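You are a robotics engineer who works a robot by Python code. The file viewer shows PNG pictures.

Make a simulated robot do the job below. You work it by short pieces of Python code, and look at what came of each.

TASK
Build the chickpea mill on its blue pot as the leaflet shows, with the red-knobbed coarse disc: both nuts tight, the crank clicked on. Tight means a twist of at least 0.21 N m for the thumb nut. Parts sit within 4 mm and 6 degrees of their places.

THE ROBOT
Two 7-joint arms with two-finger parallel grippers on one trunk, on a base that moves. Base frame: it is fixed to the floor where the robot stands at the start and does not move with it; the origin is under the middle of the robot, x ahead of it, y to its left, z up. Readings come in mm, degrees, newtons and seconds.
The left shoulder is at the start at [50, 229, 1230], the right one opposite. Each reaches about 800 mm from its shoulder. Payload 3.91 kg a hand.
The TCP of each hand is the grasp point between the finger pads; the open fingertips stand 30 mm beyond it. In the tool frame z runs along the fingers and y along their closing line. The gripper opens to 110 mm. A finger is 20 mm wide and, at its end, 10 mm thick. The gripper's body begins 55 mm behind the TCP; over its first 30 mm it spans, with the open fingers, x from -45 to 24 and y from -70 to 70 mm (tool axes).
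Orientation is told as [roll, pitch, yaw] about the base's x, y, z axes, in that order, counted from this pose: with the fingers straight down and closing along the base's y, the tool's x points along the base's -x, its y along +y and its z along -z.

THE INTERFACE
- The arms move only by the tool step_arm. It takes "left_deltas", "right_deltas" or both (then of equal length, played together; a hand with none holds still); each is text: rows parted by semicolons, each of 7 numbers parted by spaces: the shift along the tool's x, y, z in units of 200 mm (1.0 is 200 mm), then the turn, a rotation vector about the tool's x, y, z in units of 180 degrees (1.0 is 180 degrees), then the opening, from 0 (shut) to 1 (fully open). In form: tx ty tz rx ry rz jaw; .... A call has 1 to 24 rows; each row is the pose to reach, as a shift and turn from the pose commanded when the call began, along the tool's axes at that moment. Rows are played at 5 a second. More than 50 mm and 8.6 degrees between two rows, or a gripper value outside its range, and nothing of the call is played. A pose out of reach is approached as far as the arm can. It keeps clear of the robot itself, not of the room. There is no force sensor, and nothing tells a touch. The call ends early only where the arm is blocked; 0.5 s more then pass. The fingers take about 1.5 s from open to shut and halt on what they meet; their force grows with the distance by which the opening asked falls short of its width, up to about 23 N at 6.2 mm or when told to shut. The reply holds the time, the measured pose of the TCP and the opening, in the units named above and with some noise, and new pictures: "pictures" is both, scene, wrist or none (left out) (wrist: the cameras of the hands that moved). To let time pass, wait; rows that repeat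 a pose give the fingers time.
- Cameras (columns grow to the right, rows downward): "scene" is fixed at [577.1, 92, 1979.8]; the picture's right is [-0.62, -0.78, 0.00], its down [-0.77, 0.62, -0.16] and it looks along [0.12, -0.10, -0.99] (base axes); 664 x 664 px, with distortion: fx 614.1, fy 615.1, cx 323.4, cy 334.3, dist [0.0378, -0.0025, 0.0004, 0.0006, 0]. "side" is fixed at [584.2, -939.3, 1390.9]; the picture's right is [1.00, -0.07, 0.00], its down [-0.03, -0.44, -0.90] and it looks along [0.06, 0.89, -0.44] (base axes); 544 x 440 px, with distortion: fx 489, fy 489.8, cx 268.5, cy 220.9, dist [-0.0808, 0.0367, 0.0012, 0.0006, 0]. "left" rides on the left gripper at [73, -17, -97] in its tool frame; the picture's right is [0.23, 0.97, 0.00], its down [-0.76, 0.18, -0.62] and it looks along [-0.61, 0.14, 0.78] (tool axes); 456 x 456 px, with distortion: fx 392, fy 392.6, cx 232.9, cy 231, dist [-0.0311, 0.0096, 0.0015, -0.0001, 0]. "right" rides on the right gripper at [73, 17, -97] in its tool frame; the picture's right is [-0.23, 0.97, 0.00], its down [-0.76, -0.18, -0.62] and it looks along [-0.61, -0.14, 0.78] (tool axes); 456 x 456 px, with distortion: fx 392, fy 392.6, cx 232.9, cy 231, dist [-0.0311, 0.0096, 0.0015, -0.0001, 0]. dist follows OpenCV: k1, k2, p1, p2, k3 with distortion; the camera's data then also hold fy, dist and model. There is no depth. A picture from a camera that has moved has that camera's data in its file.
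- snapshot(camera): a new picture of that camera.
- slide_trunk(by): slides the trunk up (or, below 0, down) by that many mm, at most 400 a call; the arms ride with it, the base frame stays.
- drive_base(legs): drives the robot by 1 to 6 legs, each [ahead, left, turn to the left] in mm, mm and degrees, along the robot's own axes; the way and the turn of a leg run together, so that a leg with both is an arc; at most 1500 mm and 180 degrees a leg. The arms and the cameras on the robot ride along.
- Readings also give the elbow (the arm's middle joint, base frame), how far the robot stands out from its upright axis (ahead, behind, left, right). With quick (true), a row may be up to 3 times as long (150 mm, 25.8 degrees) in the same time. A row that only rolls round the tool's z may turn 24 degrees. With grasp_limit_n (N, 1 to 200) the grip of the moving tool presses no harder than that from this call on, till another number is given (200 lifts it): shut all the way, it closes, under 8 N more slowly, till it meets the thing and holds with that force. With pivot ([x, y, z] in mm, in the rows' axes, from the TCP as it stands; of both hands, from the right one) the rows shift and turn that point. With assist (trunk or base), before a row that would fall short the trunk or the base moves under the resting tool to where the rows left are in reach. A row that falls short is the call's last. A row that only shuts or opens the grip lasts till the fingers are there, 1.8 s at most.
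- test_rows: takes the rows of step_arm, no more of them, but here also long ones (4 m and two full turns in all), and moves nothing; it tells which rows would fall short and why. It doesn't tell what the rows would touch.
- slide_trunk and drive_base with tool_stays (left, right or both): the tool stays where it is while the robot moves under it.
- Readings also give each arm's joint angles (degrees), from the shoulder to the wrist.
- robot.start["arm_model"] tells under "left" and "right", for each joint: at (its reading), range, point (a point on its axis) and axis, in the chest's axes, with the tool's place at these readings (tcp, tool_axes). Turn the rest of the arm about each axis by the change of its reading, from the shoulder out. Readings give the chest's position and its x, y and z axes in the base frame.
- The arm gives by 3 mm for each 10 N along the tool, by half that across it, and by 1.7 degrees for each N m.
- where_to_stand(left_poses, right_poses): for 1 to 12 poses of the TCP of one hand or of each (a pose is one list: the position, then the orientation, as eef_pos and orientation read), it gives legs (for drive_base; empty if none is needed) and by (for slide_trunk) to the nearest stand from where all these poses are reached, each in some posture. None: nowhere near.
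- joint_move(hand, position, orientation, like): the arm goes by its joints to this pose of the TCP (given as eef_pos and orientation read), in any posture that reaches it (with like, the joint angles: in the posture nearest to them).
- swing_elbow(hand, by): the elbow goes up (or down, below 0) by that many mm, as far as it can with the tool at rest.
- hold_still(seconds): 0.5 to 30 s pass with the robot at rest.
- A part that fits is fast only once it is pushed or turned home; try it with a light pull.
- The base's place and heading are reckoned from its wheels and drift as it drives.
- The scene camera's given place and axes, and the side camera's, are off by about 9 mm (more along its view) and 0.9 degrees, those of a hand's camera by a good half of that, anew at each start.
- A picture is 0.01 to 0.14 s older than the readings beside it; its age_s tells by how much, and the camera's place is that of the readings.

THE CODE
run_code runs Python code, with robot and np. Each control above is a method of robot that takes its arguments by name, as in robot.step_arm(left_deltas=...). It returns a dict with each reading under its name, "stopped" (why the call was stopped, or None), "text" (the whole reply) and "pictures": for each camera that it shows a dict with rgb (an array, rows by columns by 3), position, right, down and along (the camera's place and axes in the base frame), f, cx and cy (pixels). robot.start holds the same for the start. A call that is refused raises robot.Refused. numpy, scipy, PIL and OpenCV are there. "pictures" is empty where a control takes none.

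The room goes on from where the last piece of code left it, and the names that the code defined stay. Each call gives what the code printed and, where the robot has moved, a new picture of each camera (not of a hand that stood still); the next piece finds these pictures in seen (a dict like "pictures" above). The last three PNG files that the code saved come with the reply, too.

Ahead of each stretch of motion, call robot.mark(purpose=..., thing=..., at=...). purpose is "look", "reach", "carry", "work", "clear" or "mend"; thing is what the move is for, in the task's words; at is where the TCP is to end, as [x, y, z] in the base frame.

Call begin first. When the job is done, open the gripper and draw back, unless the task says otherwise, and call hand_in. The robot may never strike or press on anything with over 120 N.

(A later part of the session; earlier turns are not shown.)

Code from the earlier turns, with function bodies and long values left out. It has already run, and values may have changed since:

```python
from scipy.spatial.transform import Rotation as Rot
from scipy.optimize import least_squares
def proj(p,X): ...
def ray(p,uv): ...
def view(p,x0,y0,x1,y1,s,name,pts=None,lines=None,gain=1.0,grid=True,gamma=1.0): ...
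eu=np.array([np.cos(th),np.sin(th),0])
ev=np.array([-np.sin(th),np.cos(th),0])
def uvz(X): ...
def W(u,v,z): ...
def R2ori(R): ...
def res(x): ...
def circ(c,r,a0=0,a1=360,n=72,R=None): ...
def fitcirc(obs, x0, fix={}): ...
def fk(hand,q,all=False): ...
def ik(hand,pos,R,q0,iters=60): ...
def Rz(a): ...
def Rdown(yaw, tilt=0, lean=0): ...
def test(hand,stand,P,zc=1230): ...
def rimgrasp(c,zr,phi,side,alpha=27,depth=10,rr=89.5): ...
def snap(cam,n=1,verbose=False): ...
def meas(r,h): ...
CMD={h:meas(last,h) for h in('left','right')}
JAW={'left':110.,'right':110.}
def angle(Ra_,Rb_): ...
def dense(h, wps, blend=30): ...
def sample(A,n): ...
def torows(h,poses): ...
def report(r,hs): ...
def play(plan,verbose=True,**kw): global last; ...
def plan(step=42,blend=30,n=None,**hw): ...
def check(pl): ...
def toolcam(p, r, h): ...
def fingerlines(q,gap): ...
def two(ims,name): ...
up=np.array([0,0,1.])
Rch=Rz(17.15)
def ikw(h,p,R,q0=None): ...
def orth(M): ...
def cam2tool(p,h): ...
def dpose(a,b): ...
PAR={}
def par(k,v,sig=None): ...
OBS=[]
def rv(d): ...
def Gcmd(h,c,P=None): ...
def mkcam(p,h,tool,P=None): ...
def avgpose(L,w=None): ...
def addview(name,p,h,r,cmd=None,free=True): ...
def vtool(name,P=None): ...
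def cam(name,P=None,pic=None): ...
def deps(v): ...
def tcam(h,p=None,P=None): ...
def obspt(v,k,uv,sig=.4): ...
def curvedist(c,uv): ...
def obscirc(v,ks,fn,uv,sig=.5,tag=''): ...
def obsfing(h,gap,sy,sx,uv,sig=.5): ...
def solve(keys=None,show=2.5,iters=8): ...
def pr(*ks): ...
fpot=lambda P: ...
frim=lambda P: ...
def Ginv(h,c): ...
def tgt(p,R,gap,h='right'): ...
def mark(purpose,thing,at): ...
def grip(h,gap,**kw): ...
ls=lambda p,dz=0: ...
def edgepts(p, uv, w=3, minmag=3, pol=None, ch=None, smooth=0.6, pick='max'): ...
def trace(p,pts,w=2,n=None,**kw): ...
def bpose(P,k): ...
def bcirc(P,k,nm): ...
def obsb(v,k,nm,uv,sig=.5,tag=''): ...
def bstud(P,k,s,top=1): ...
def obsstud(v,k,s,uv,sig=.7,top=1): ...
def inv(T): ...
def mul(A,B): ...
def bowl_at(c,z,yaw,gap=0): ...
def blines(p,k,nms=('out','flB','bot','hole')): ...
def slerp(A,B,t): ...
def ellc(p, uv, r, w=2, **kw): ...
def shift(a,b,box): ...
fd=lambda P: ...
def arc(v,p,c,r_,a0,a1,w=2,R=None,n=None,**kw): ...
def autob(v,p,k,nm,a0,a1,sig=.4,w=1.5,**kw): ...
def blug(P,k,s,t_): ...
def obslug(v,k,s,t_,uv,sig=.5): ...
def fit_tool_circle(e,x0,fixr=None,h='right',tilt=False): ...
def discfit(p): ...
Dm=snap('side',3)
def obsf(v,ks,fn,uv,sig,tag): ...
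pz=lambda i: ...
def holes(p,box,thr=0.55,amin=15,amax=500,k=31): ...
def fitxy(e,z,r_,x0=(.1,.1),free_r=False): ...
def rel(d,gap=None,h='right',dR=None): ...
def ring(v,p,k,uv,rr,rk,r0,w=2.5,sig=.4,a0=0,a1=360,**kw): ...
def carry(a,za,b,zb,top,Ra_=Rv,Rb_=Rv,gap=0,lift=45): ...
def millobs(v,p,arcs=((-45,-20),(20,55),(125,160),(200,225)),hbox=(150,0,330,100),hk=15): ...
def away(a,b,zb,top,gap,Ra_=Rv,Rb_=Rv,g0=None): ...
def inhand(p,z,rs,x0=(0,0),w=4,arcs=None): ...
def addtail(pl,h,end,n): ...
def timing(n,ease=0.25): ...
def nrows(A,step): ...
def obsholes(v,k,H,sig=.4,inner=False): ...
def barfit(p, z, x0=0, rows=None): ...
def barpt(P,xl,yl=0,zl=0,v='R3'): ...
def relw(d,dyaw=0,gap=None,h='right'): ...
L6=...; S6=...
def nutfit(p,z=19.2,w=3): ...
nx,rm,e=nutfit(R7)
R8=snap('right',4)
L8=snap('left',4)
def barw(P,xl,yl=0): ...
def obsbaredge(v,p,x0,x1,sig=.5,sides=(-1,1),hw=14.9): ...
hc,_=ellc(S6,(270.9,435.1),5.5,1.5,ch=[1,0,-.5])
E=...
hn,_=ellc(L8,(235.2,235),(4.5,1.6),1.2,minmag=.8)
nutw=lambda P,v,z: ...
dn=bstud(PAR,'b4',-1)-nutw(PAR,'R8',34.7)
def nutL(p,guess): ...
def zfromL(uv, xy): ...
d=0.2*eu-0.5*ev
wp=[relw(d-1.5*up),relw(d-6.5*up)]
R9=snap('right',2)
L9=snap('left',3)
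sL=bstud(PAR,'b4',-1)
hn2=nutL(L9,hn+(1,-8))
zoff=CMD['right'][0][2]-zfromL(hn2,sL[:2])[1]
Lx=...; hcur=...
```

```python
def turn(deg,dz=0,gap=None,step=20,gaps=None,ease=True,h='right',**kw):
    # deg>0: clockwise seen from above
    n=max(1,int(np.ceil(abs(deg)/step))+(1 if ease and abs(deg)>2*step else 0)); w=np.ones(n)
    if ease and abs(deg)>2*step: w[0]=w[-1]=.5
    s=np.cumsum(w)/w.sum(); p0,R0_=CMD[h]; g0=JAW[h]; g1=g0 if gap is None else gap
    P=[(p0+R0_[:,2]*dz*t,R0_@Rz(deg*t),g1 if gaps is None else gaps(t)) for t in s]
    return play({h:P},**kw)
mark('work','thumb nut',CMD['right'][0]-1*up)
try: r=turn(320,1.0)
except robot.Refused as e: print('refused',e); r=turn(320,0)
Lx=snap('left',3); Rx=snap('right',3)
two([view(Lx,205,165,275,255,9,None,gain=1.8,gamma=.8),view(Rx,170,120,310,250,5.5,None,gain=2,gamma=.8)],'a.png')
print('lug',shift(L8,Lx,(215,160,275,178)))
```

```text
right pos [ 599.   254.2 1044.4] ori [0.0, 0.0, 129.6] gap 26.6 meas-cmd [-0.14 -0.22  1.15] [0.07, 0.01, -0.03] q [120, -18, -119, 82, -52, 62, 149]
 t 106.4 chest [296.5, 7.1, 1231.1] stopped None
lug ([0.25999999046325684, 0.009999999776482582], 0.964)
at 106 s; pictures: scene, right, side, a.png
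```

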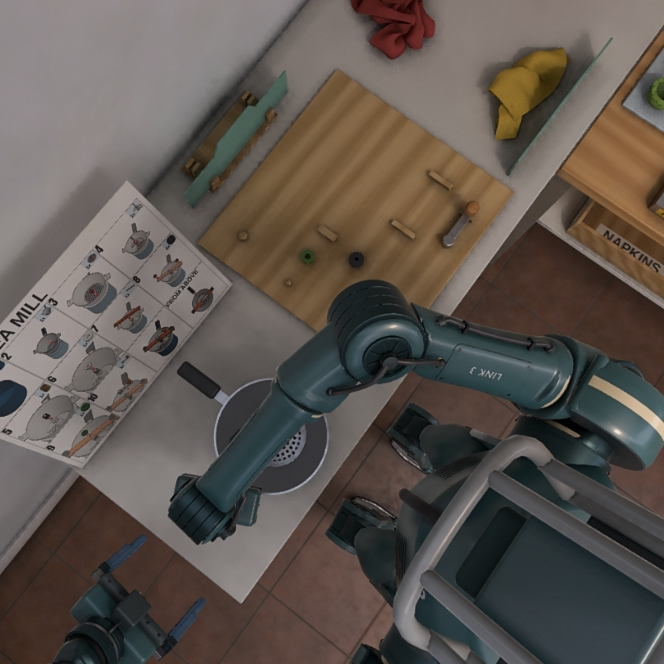

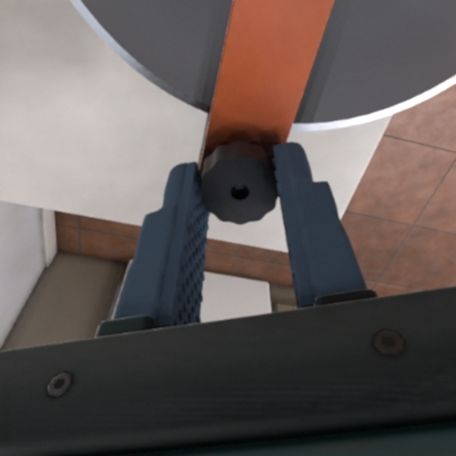

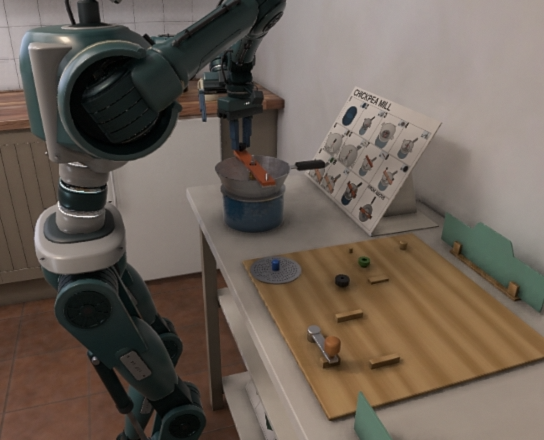

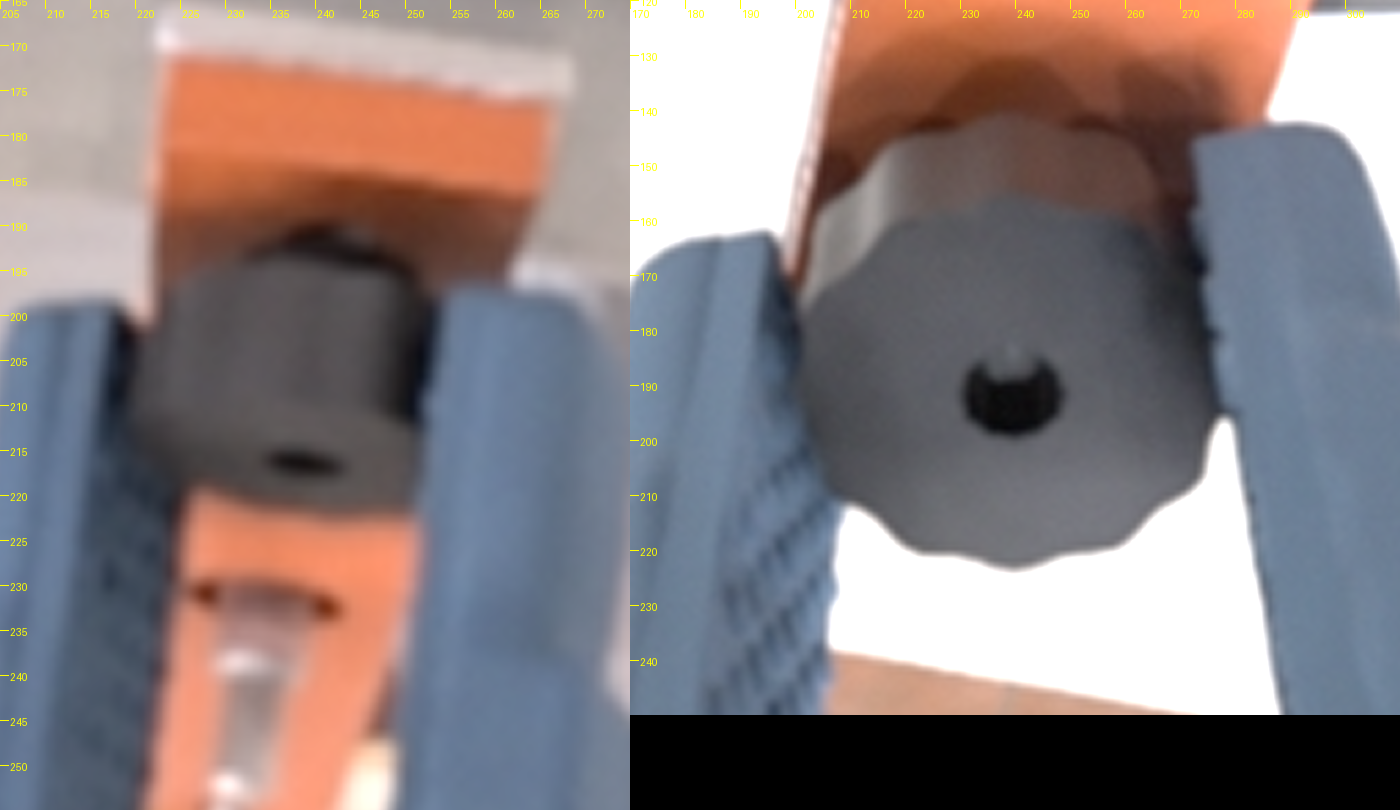

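```python
hcur=nutL(Lx,(238.9,216.3)); zt=zfromL(hcur,sL[:2]); print('top now',zt,'lag',zt[1]-(CMD['right'][0][2]-zoff))
c=cam('Lb')
for p,h_,pts in((L8,hn,[(228.3,212),(232,210.4),(237,210.2),(243,211.2),(247.5,213.3)]),(L9,hn2,[(230,203.6),(234,202),(238.5,201.7),(244,202.7),(249,205)])):
    u_,z_=zfromL(h_,sL[:2]); e=trace(p,pts,1.5,n=12,ch=[1,0,0])
    f=lambda x:curvedist(proj(c,circ(np.array([*sL[:2],z_-x[0]])+u_*eu,x[1],n=721)),e)
    s=least_squares(f,[15.6,7.5],jac=lambda x:np.array([(f(x+d)-f(x-d))/.02 for d in np.eye(2)*.01]).T); print('height, boss radius',s.x,np.abs(s.fun).max())
print('bar top',zfromL(np.array((241.7,191.6)),sL[:2]))
# the handle
hd=lambda a,b,z:bpose(PAR,'b4')[0]+bpose(PAR,'b4')[1]@np.array([b,a,z])
def hbox(p,a0=108,a1=184,w=11.5,z0=-7,z1=7): return [proj(p,[hd(a0,-w,z),hd(a1,-w,z),hd(a1,w,z),hd(a0,w,z),hd(a0,-w,z)]) for z in(z0,z1)]
two([view(S6,170,352,240,412,9,None,gain=1.5,lines=hbox(cam('S'))),view(L6,320,205,400,265,9,None,gain=1.8,lines=hbox(c))],'a.png')
view(Dm,275,145,335,180,14,'b.png',gain=1.5,lines=hbox(cam('D')))
```

```text
top now [   0.26 1025.92] lag 1.3363401791405067
height, boss radius [15.8  7.5] 0.10692593313417074
height, boss radius [15.88  7.3 ] 0.5383926119163343
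bar top [  -0.11 1006.93]
at 106 s; pictures: a.png, b.png
```

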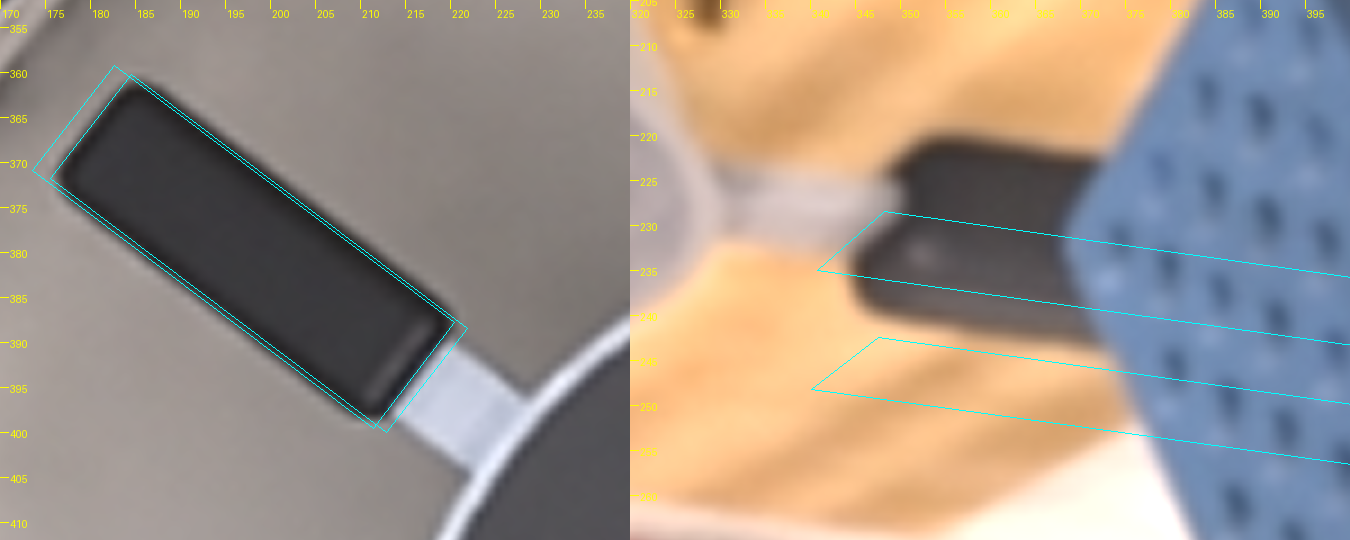

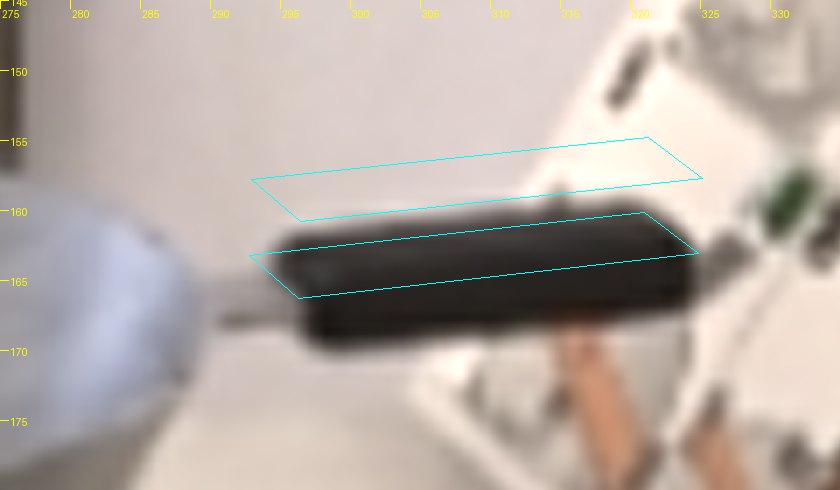

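```python
def rewind(deg,open_=37,dz=0.,h='right',**kw):
    p0,R0_=CMD[h]; n=int(np.ceil(deg/23.6)); s=np.arange(1,n+1)/n; p1=p0+R0_[:,2]*dz
    P=[(p0,R0_,open_)]+[(p0+(p1-p0)*t,R0_@Rz(-deg*t),open_) for t in s]+[(p1,R0_@Rz(-deg),0)]
    return play({h:P},**kw)
def rolltest(degs):
    p0,R0_=CMD['right']; a=0; P=[]
    for d in degs:
        for k in range(4): a+=d/4; P.append((p0,R0_@Rz(a),0))
    return robot.test_rows(right_deltas=torows('right',P))['text']
print(rolltest([-330,330]))
def nutstate(guess):
    Lx=snap('left',2); h_=nutL(Lx,guess); z=zfromL(h_,sL[:2]); print('  top',z,'gap under',round(z[1]-15.85-1006.9,2),'lug',shift(L8,Lx,(215,160,275,178))[0]); return h_,z,Lx
if 'every row' in rolltest([-330,330]):
    mark('work','thumb nut',CMD['right'][0]-1.5*up)
    r=rewind(330,dz=-1.2); r=turn(330,0.92); hcur,zt,Lx=nutstate(hcur+(.15,-1.2))
    view(Lx,205,165,275,255,9,'a.png',gain=1.8,gamma=.8,pts=[hcur])
```

```text
right hand would fall short: row 3, 4, 5, 6 (row 3: the arm would meet the robot's body; short by 0.0 mm and 85.0 degrees; another posture of the arm reaches the last pose; with assist the robot looks for a place from which the rows are in reach)
at 106 s; pictures: scene, side
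```

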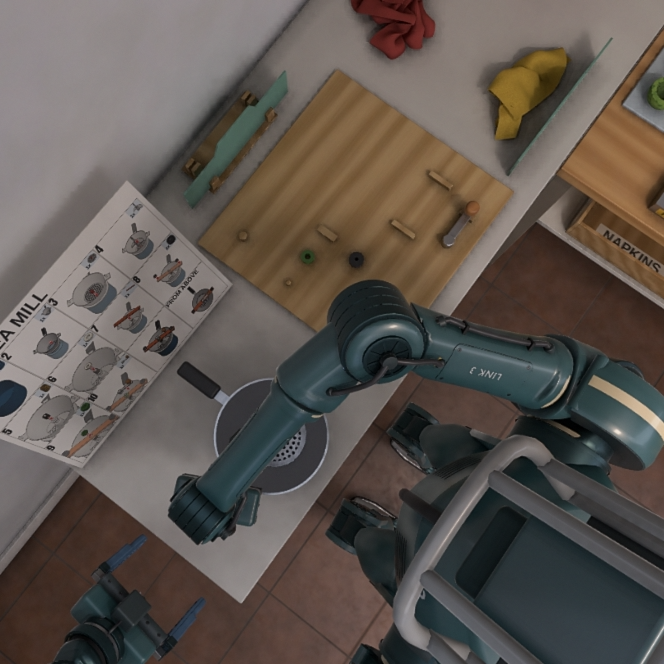

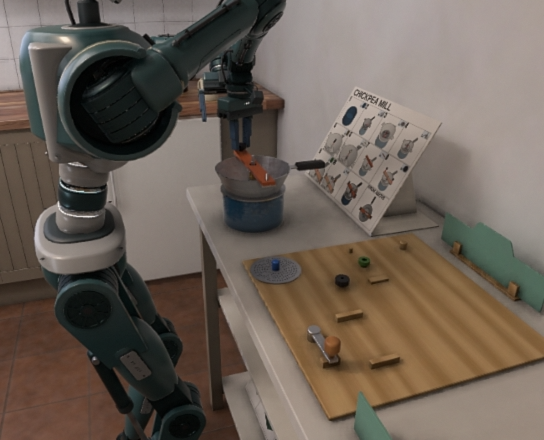

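```python
p0,R0_=CMD['right']
P=[(p0,R0_@Rz(-22*k),37) for k in range(1,16)]
print('fine',robot.test_rows(right_deltas=torows('right',P))['text'])
Lback=(CMD['left'][0]+60*ev,CMD['left'][1],110)
print('left back',robot.test_rows(right_deltas=torows('right',[(p0,R0_,37)]+P),left_deltas=torows('left',[Lback]*16))['text'])
bt,bR=bpose(PAR,'b4'); hx=Rz(PAR['b4'][5])[:,0]; hy=Rz(PAR['b4'][5])[:,1]
Rhold=np.c_[hy,np.cross(hx,hy),hx]; phold=np.array([*bt[:2],988.9])+158*hy
print(Rhold,phold,R2ori(Rhold))
for p in(phold-90*hx,phold): print(ikw('left',p,Rhold))
```

```text
fine right hand would fall short: row 9, 10, 11, 12, 13, 14, 15 (row 9: the arm would meet the robot's body; short by 0.0 mm and 134.0 degrees; another posture of the arm reaches the last pose; with assist the robot looks for a place from which the rows are in reach)
left back right hand would fall short: row 10, 11, 12, 13, 14, 15, 16 (row 10: the arm would meet the robot's body; short by 0.0 mm and 134.0 degrees; another posture of the arm reaches the last pose; with assist the robot looks for a place from which the rows are in reach)
[[ 0.97  0.    0.25]
 [ 0.25 -0.   -0.97]
 [ 0.    1.   -0.  ]] [777.95 193.43 988.9 ] [  90.      0.   -165.46]
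(array([  33.,   15.,   -7.,   62.,  107.,  -93., -172.]), np.float64(0.0), np.float64(4.2), array([424., 366., 988.]))
(array([  32.,   10.,  -16.,   66.,  106.,  -82., -172.]), np.float64(0.0), np.float64(2.6), array([433., 336., 980.]))
at 106 s; pictures: scene, side
```

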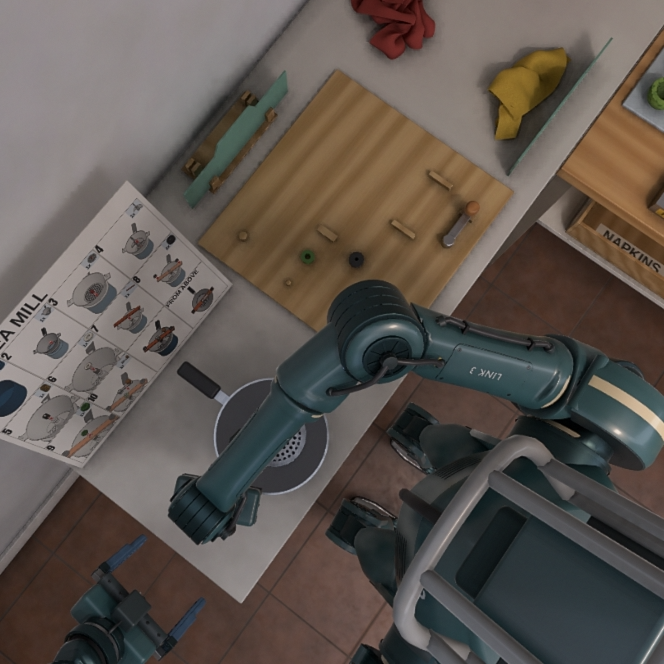

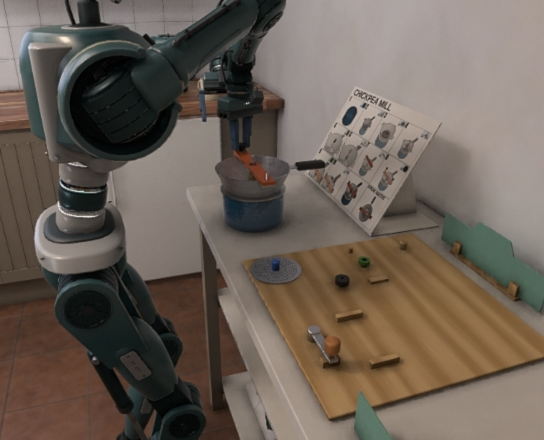

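```python
def torows(h,poses):
    p0,R0_=CMD[h]; out=[]; prev=np.zeros(3)
    for p,R,g in poses:
        d=R0_.T@(p-p0)/200; v=Rot.from_matrix(R0_.T@R).as_rotvec()/np.pi; n=np.linalg.norm(v)
        if n>1e-6: v=min([v,v*(1-2/n)],key=lambda w:np.linalg.norm(w-prev))
        prev=v; out.append(' '.join('%.5f'%x for x in [*d,*v,min(1,max(0,g/110))]))
    return '; '.join(out)
print(rolltest([-330,330]))
Rhold=np.c_[-hy,np.cross(hx,-hy),hx]; phold=np.array([*bt[:2],988.9])+165*hy
for p in(phold-90*hx,phold): print(ikw('left',p,Rhold))
LP=[(phold-150*hx+25*up-40*hy,slerp(CMD['left'][1],Rhold,.7),70),(phold-80*hx,Rhold,50),(phold,Rhold,40)]
RP=[(p0,R0_,0)]*3+[(p0,R0_@Rz(a),37) for a in(-80,-160,-240,-330,-240,-160,-80,0)]
print(robot.test_rows(right_deltas=torows('right',RP),left_deltas=torows('left',LP+[LP[-1]]*8))['text'])
if 'every row' in rolltest([-330,330]):
    mark('work','thumb nut',CMD['right'][0]-1.5*up)
    r=rewind(330,dz=-1.2); r=turn(330,0.92); hcur,zt,Lx=nutstate(hcur+(.15,-1.2))
    view(Lx,205,165,275,255,9,'a.png',gain=1.8,gamma=.8,pts=[hcur])
```

```text
every row is in reach
(array([ 36.,  22., -22.,  59., 120., -87.,  -0.]), np.float64(0.0), np.float64(0.0), array([ 422.,  398., 1007.]))
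(array([ 36.,  15., -26.,  64., 116., -77.,   2.]), np.float64(0.0), np.float64(0.0), array([437., 363., 995.]))
every row is in reach
right pos [ 599.1  254.3 1044.3] ori [-0.2, 0.2, 99.8] gap 26.6 meas-cmd [-0.04 -0.12 -0.15] [-0.1, -0.22, 0.17] q [96, -11, -95, 82, -83, 85, -171]
 t 110.5 chest [296.4, 6.1, 1229.9] stopped None
right pos [ 598.8  253.8 1044.9] ori [-0.2, 0.0, 129.7] gap 26.5 meas-cmd [-0.34 -0.62  1.37] [0.19, -0.14, 0.07] q [118, -17, -118, 82, -54, 62, 150]
 t 114.5 chest [296.5, 6.1, 1230.3] stopped None
  top [   0.08 1025.23] gap under 2.48 lug [-0.25, 0.17000000178813934]
at 114 s; pictures: scene, side, a.png
```

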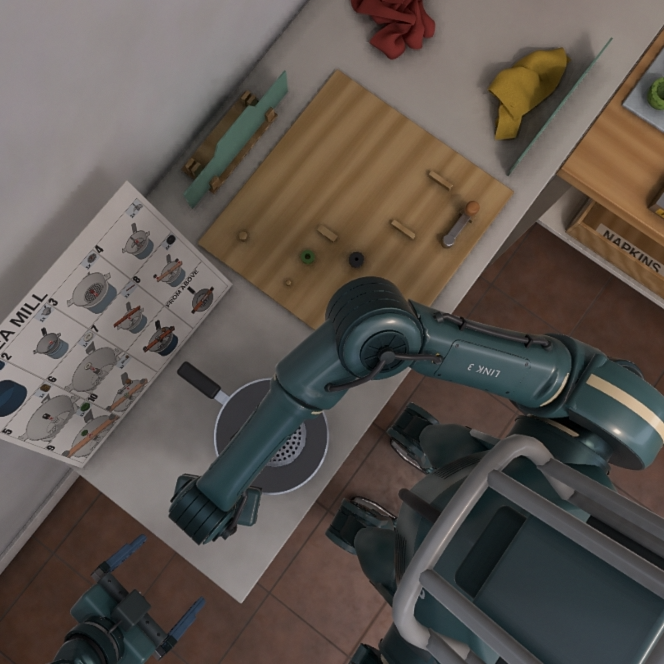

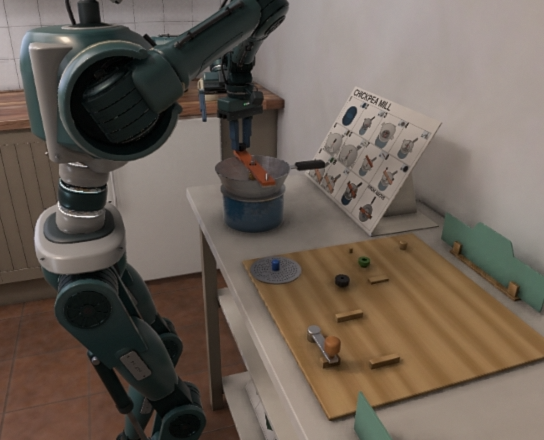

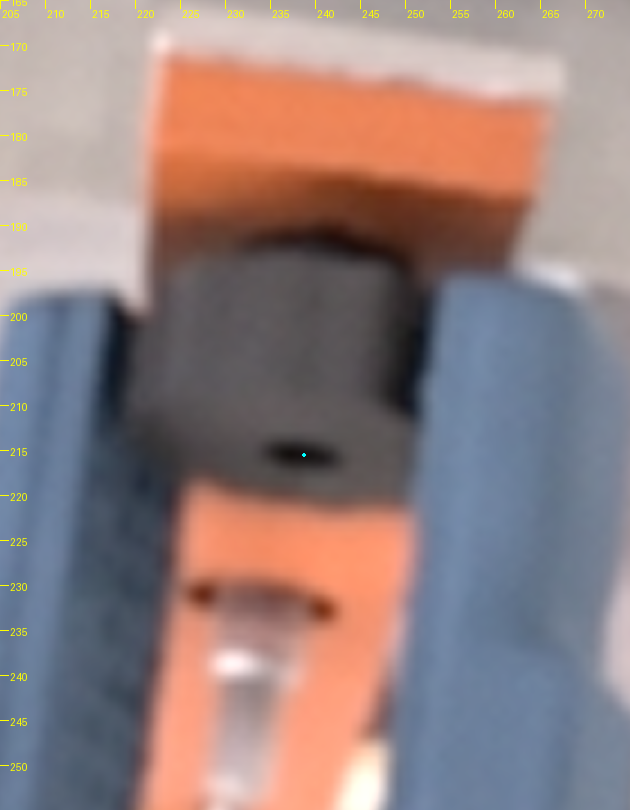

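```python
def nutstate(guess):
    Lx=snap('left',3); h_=nutL(Lx,guess); d=np.array(shift(L8,Lx,(215,160,275,178))[0]); z=zfromL(h_-d,sL[:2]); print('  top',z,'gap under',round(z[1]-15.85-1006.9,2),'lug',d); return h_,z,Lx
for i in range(2):
    mark('work','thumb nut',CMD['right'][0]-0.9*up)
    r=rewind(330,verbose=False); r=turn(330,0.9); hcur,zt,Lx=nutstate(hcur+(.15,-1.2))
    if zt[1]-15.85-1006.9<1.2: break
Rx=snap('right',3)
two([view(Lx,205,165,275,255,9,None,gain=1.8,gamma=.8,pts=[hcur]),view(Rx,170,120,310,250,5.5,None,gain=2,gamma=.8)],'a.png')
```

```text
right pos [ 598.9  254.8 1043.9] ori [0.0, 0.0, 129.5] gap 26.3 meas-cmd [-0.24  0.38  1.27] [0.07, 0.01, -0.13] q [117, -16, -117, 82, -56, 64, 151]
 t 122.6 chest [296.8, 8.3, 1231.6] stopped None
  top [   0.15 1024.1 ] gap under 1.35 lug [-0.2   0.17]
right pos [ 598.2  253.3 1043.4] ori [-0.2, 0.0, 129.5] gap 26.3 meas-cmd [-0.94 -1.12  1.67] [0.19, -0.14, -0.13] q [116, -16, -116, 82, -57, 64, 152]
 t 130.7 chest [296.9, 7.2, 1229.3] stopped None
  top [   0.28 1023.08] gap under 0.33 lug [-0.62  0.24]
at 131 s; pictures: scene, side, a.png
```

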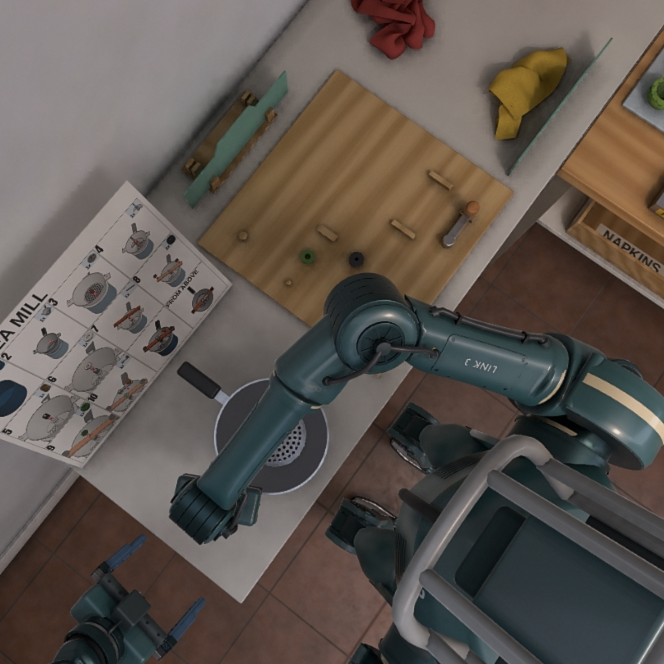

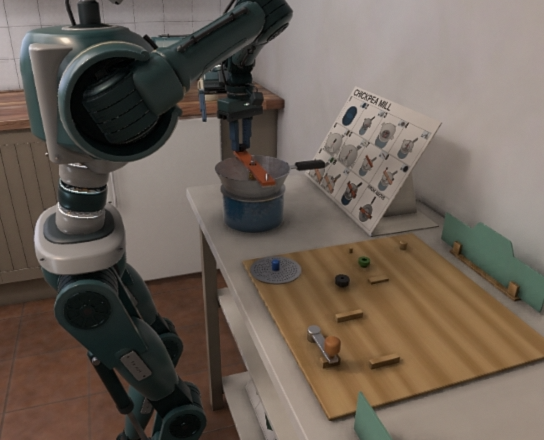

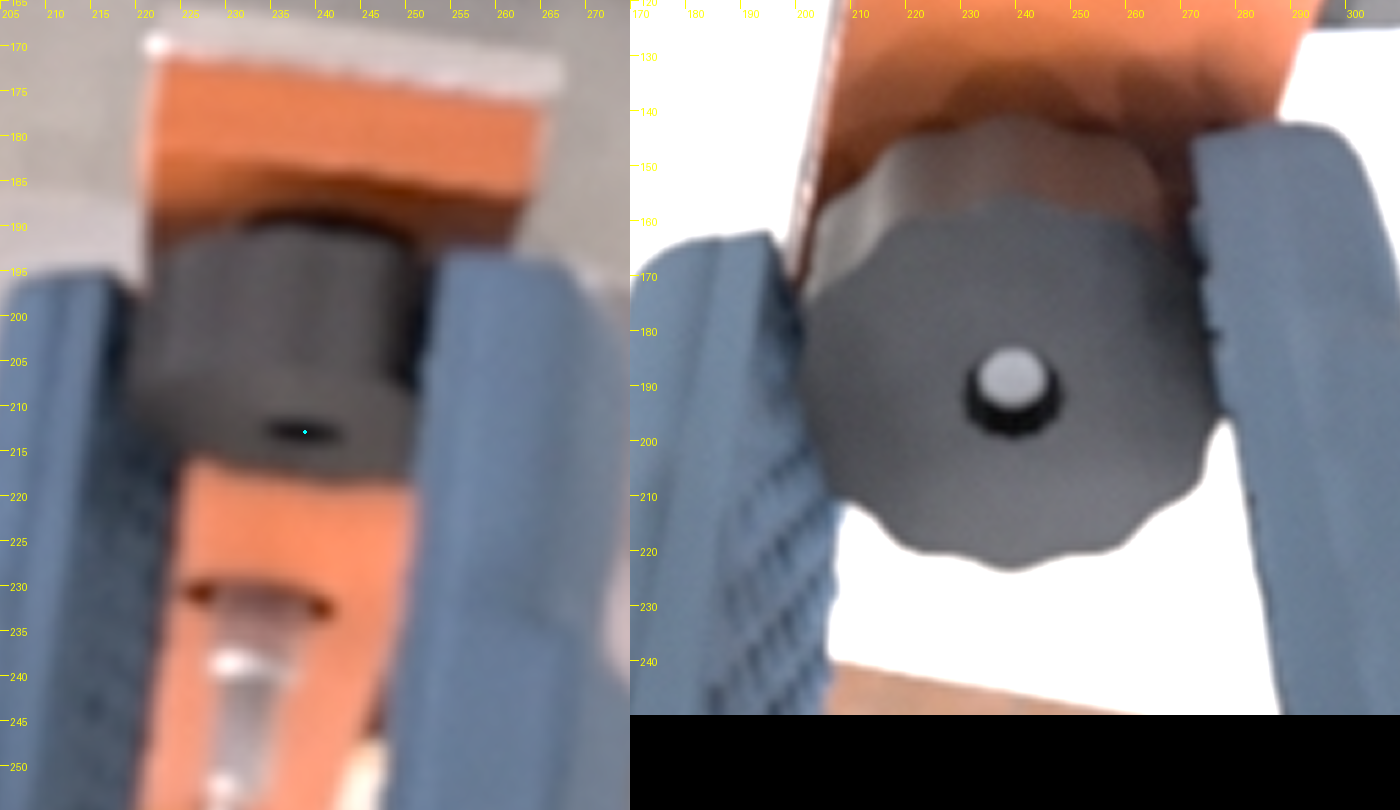

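```python
Lo_=Gcmd('left',CMD['left']); LOBS=(CMD['left'][0].copy(),CMD['left'][1].copy())
def ltgt(p,R,g): return tgt(p,R,g,'left')
preL=phold-62*hx
LW=[ltgt(W(730,236,1050),slerp(Lo_[1],Rhold,.5),80),ltgt(W(803,165,998),slerp(Lo_[1],Rhold,.92),52),ltgt(preL,Rhold,46)]
p0,R0_=CMD['right']; n=14; s=np.arange(1,n+1)/n
RP=[(p0,R0_,37)]+[(p0,R0_@Rz(-330*t),37) for t in s]; RP+=[RP[-1]]*2
pl=plan(left=LW,n=len(RP),blend=25); pl['right']=RP
print(max(angle(a[1],b[1]) for a,b in zip(pl['left'][:-1],pl['left'][1:])),max(np.linalg.norm(a[0]-b[0]) for a,b in zip(pl['left'][:-1],pl['left'][1:])))
t=robot.test_rows(**{h+'_deltas':torows(h,P) for h,P in pl.items()})['text']; print(t)
if 'every row' in t:
    mark('reach','bowl handle',preL); r=play(pl); print(r['left_elbow'])
    LA=snap('left',4); addview('LA',LA,'left',r); SA=snap('scene',4); RA=snap('right',3)
    view(LA,0,60,456,345,3,'a.png',gain=1.5,lines=hbox(cam('LA'),110,184,11.5,-17,-2))
```

```text
9.241931201041826 36.61935430967518
every row is in reach
Traceback (most recent call last):
  File "code69", line 12, in <module>
    mark('reach','bowl handle',preL); r=play(pl); print(r['left_elbow'])
                                        ~~~~^^^^
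  File "code14", line 48, in play
    r=robot.step_arm(**a,**kw); last=r
Refused: row 4 steps farther than a row can; nothing moved
at 131 s; pictures: scene, side
```

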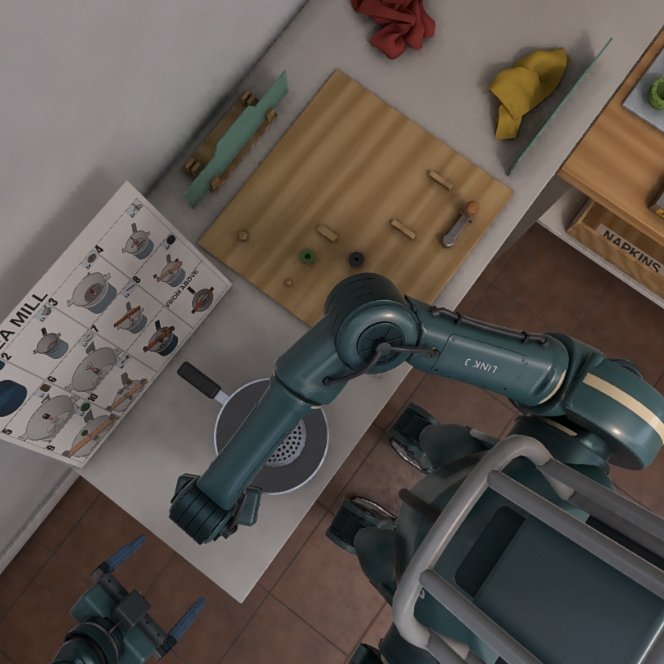

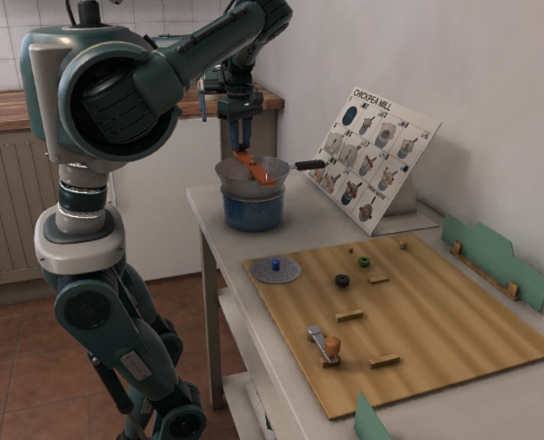

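```python
n=17; s=np.arange(1,n+1)/n
RP=[(p0,R0_,37)]*4+[(p0,R0_@Rz(-330*t),37) for t in s]
pl=plan(left=LW,n=len(RP),blend=25); pl['right']=RP
print(max(angle(a[1],b[1]) for a,b in zip(pl['left'][:-1],pl['left'][1:])))
mark('reach','bowl handle',preL); r=play(pl); print(r['left_elbow'])
LA=snap('left',4); addview('LA',LA,'left',r); SA=snap('scene',4); RA=snap('right',3)
view(LA,0,60,456,345,3,'a.png',gain=1.5,lines=hbox(cam('LA'),110,184,11.5,-17,-2))
```

```text
7.48156335349368
left pos [768.5 255.  990.4] ori [-89.9, 0.1, 14.1] gap 45.8 meas-cmd [-0.27 -0.46  1.3 ] [-0.02, 0.07, -0.41] q [44, 30, -49, 62, 142, -73, -8]
right pos [ 598.5  253.5 1042.9] ori [0.2, -0.1, 99.7] gap 37.2 meas-cmd [-0.64 -0.92  1.17] [0.13, 0.23, 0.07] q [95, -10, -95, 82, -84, 85, -171]
 t 135.4 chest [296.5, 6.6, 1232.2] stopped None
[425.4, 435.2, 1040.9]
at 135 s; pictures: scene, right, left, side, a.png
```

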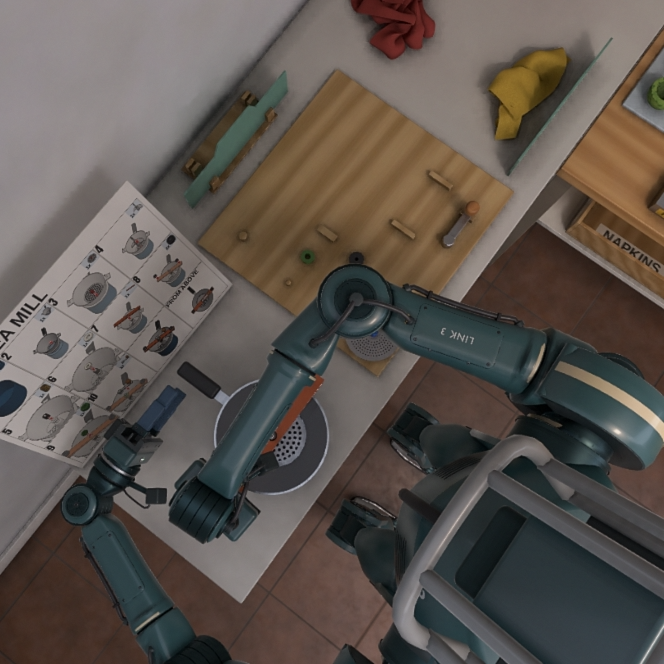

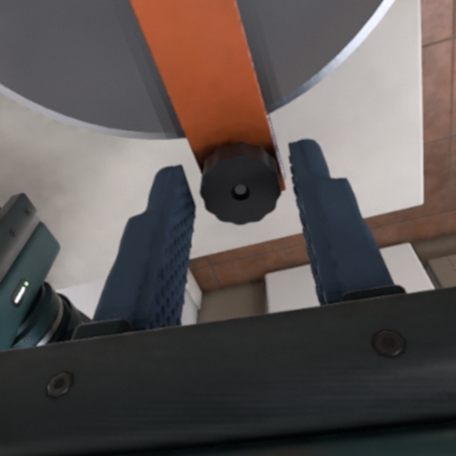

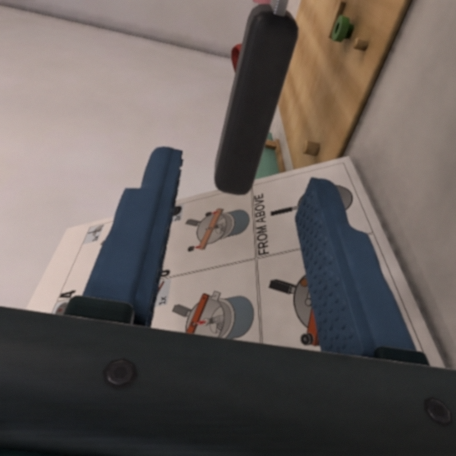

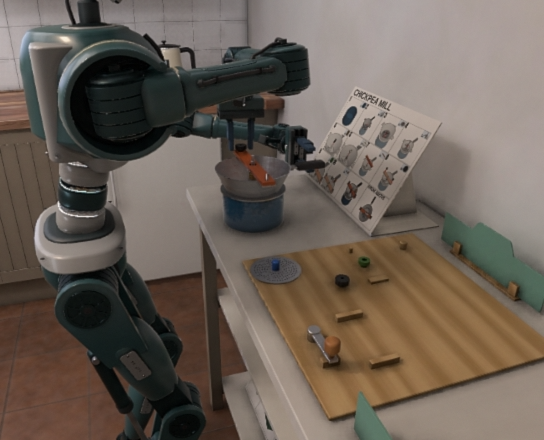

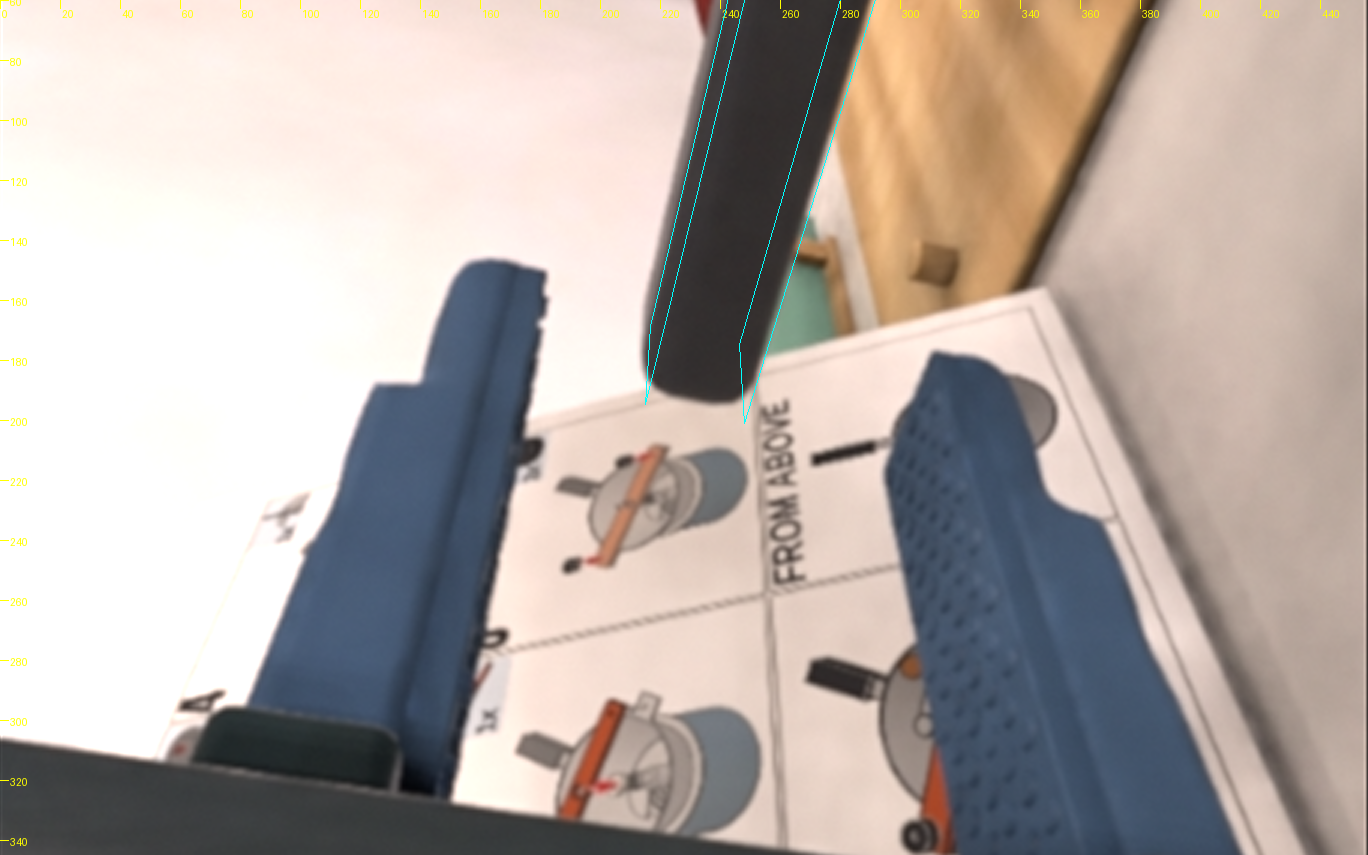

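```python
c=cam('LA')
et=trace(LA,[(236,65),(226,110),(216,155)],3,ch=[.33]*3); eb=trace(LA,[(288,65),(272,120),(256,172)],3,ch=[.33]*3)
def tangent_z(e,b):
    d=ray(c,e); o=c['position']; t=((bt+b*hx-o)@hx)/(d@hx); return (o+d*t[:,None])[:,2].mean()
zt_,zb_=tangent_z(et,8.5),tangent_z(eb,-8.5); print('handle top, bottom',zt_,zb_,'view-cmd',dpose(vtool('LA'),Gcmd('left',CMD['left'])))
yoff=(zt_+zb_)/2-vtool('LA')[0][2]; print('centre above the TCP',yoff)
zc=.5*((zt_+zb_)/2)+.5*(Gcmd('left',CMD['left'])[0][2]+yoff); print(zc)
ph=phold-10*hx; ph[2]=zc
mark('reach','bowl handle',ph); r=play(plan(left=[ltgt(ph,Rhold,32)],step=16))
LB=snap('left',2)
r=play({'left':[(*CMD['left'],0)],'right':[(*CMD['right'],0)]},grasp_limit_n=200)
LC=snap('left',3); SC=snap('scene',3); RC=snap('right',3); rC=r
print('scene shift of bowl',shift(SA,SC,(300,400,335,490)),'left hand shift',shift(LB,LC,(330,20,450,140)))
two([view(LB,120,0,350,260,3,None,gain=1.4),view(LC,120,0,350,260,3,None,gain=1.4)],'a.png')
```

```text
handle top, bottom 998.4911230455488 981.2955371024365 view-cmd ([-0.35, 0.06, 0.78], [0.06, 0.11, -0.35])
centre above the TCP 0.21661004330542255
989.5049700586488
left pos [782.2 204.9 989.7] ori [-90.0, 0.0, 14.1] gap 32.7 meas-cmd [ 0.4  -0.21  0.09] [-0.09, -0.05, -0.41] q [44, 26, -50, 63, 140, -68, -6]
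 t 136.9 chest [296.5, 6.6, 1232.2] stopped None
left pos [782.2 204.9 989.5] ori [-89.9, 0.0, 14.1] gap 17.9 meas-cmd [ 0.4  -0.21 -0.11] [0.01, -0.02, -0.41] q [44, 26, -50, 63, 140, -68, -6]
right pos [ 598.2  253.6 1043. ] ori [0.2, 0.0, 99.6] gap 26.4 meas-cmd [-0.94 -0.82  1.27] [0.03, 0.21, -0.03] q [95, -10, -95, 82, -84, 85, -171]
 t 137.6 chest [296.5, 6.6, 1232.2] stopped None
scene shift of bowl ([0.029999999329447746, -0.009999999776482582], 0.999) left hand shift ([-0.3400000035762787, -0.3199999928474426], 0.985)
at 138 s; pictures: scene, right, left, side, a.png
```

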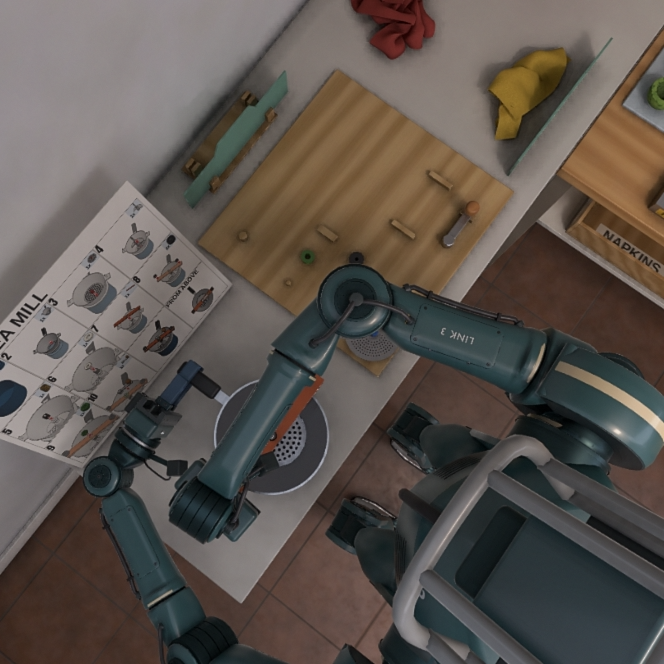

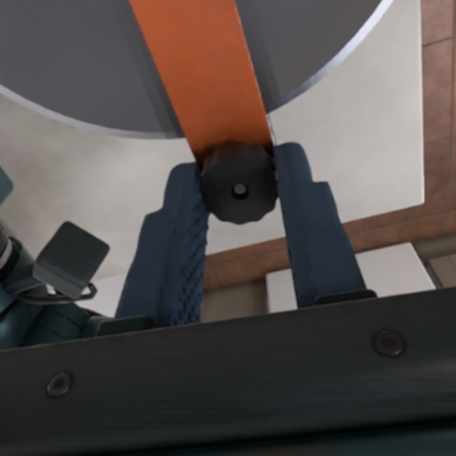

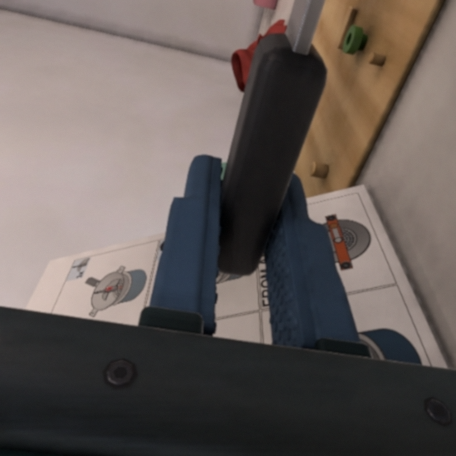

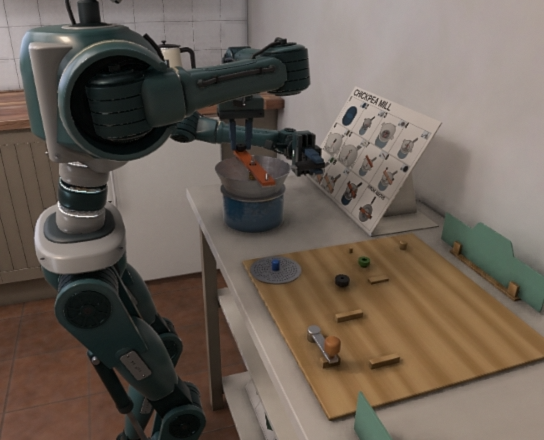

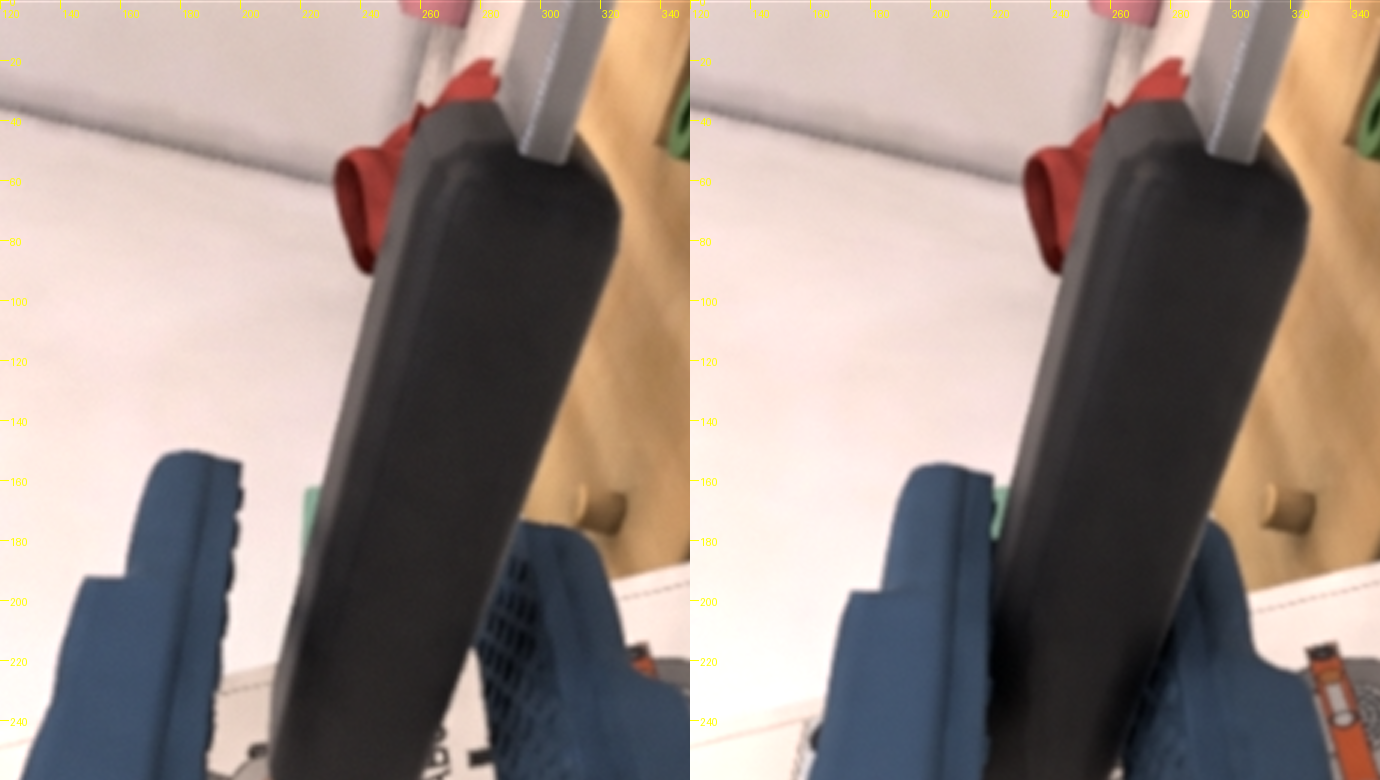

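```python
def lobes(p,z=19.1):
    q=tcam('right'); out=[]
    for zz,a0,a1 in((z,135,240),(z+11,-55,50)):
        e=edgepts(p,proj(q,circ([0,0,zz],13.9,a0,a1,70)),3.5,minmag=1,ch=[.33]*3,smooth=.7)
        d=ray(q,e); X=q['position']+d*((zz-q['position'][2])/d[:,2])[:,None]; th_=np.arctan2(X[:,1],X[:,0]); rr=np.hypot(X[:,0],X[:,1])
        A=np.c_[np.ones(len(rr)),np.cos(th_),np.sin(th_),np.cos(12*th_),np.sin(12*th_)]; k=np.linalg.lstsq(A,rr,rcond=None)[0]
        for _ in range(3):
            w=1/np.sqrt(1+((A@k-rr)/.12)**2); k=np.linalg.lstsq(A*w[:,None],rr*w,rcond=None)[0]
        out.append((round(float(np.degrees(np.arctan2(k[4],k[3]))/12%30),2),round(float(np.hypot(k[3],k[4])),2)))
    return out
def yawlag(r):
    T,R=fk('right',r['right_joint angles']); Rc_=Gcmd('right',CMD['right'])[1]
    f=lambda Rm:round(float(np.degrees(Rot.from_matrix(Rm@Rc_.T).as_rotvec())[2]),2)
    return f(Rch@R),f(meas(r,'right')[1])
def state(r,tag=''):
    p=snap('right',1); print(tag,'lag fk/reading',yawlag(r),'gap',r['right_finger_gap'],'q7',r['right_joint angles'][6],'lobes',lobes(p),'left',r['left_eef_pos']); return p
state(rC,'start'); mark('work','thumb nut',CMD['right'][0]-.4*up)
tot=0; ph0=lobes(RC)[0][0]
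for d in [70]+[20]*8:
    r=turn(d,d/360,verbose=False,step=14,ease=False); tot+=d; p=state(r,tot)
    lg=yawlag(r)[0]; sl=abs((lobes(p)[0][0]-ph0+15)%30-15)
    if lg>0.45 or sl>2.5 or r['right_finger_gap']>26.8: break
SD_=snap('scene',2); print('bowl shift',shift(SC,SD_,(300,400,335,490)))
view(p,170,120,310,250,5.5,'a.png',gain=2,gamma=.8)
```

```text
start lag fk/reading (-0.04, -0.01) gap 26.4 q7 -170.9 lobes [(12.36, 0.36), (12.14, 0.43)] left [782.2, 204.9, 989.5]
70 lag fk/reading (0.11, 0.09) gap 26.4 q7 -101.2 lobes [(12.39, 0.36), (12.85, 0.29)] left [782.2, 204.8, 989.5]
90 lag fk/reading (-0.16, -0.31) gap 26.4 q7 -81.0 lobes [(12.49, 0.37), (12.33, 0.28)] left [782.2, 204.8, 989.5]
110 lag fk/reading (-0.07, -0.01) gap 26.4 q7 -61.2 lobes [(12.48, 0.36), (12.17, 0.31)] left [782.2, 204.8, 989.5]
130 lag fk/reading (0.29, 0.29) gap 26.4 q7 -41.6 lobes [(12.4, 0.35), (12.83, 0.32)] left [782.2, 204.8, 989.5]
150 lag fk/reading (0.46, 0.49) gap 26.4 q7 -22.2 lobes [(12.23, 0.36), (12.25, 0.36)] left [782.3, 204.5, 989.5]
bowl shift ([-0.019999999552965164, 0.05000000074505806], 0.999)
at 142 s; pictures: scene, right, side, a.png
```

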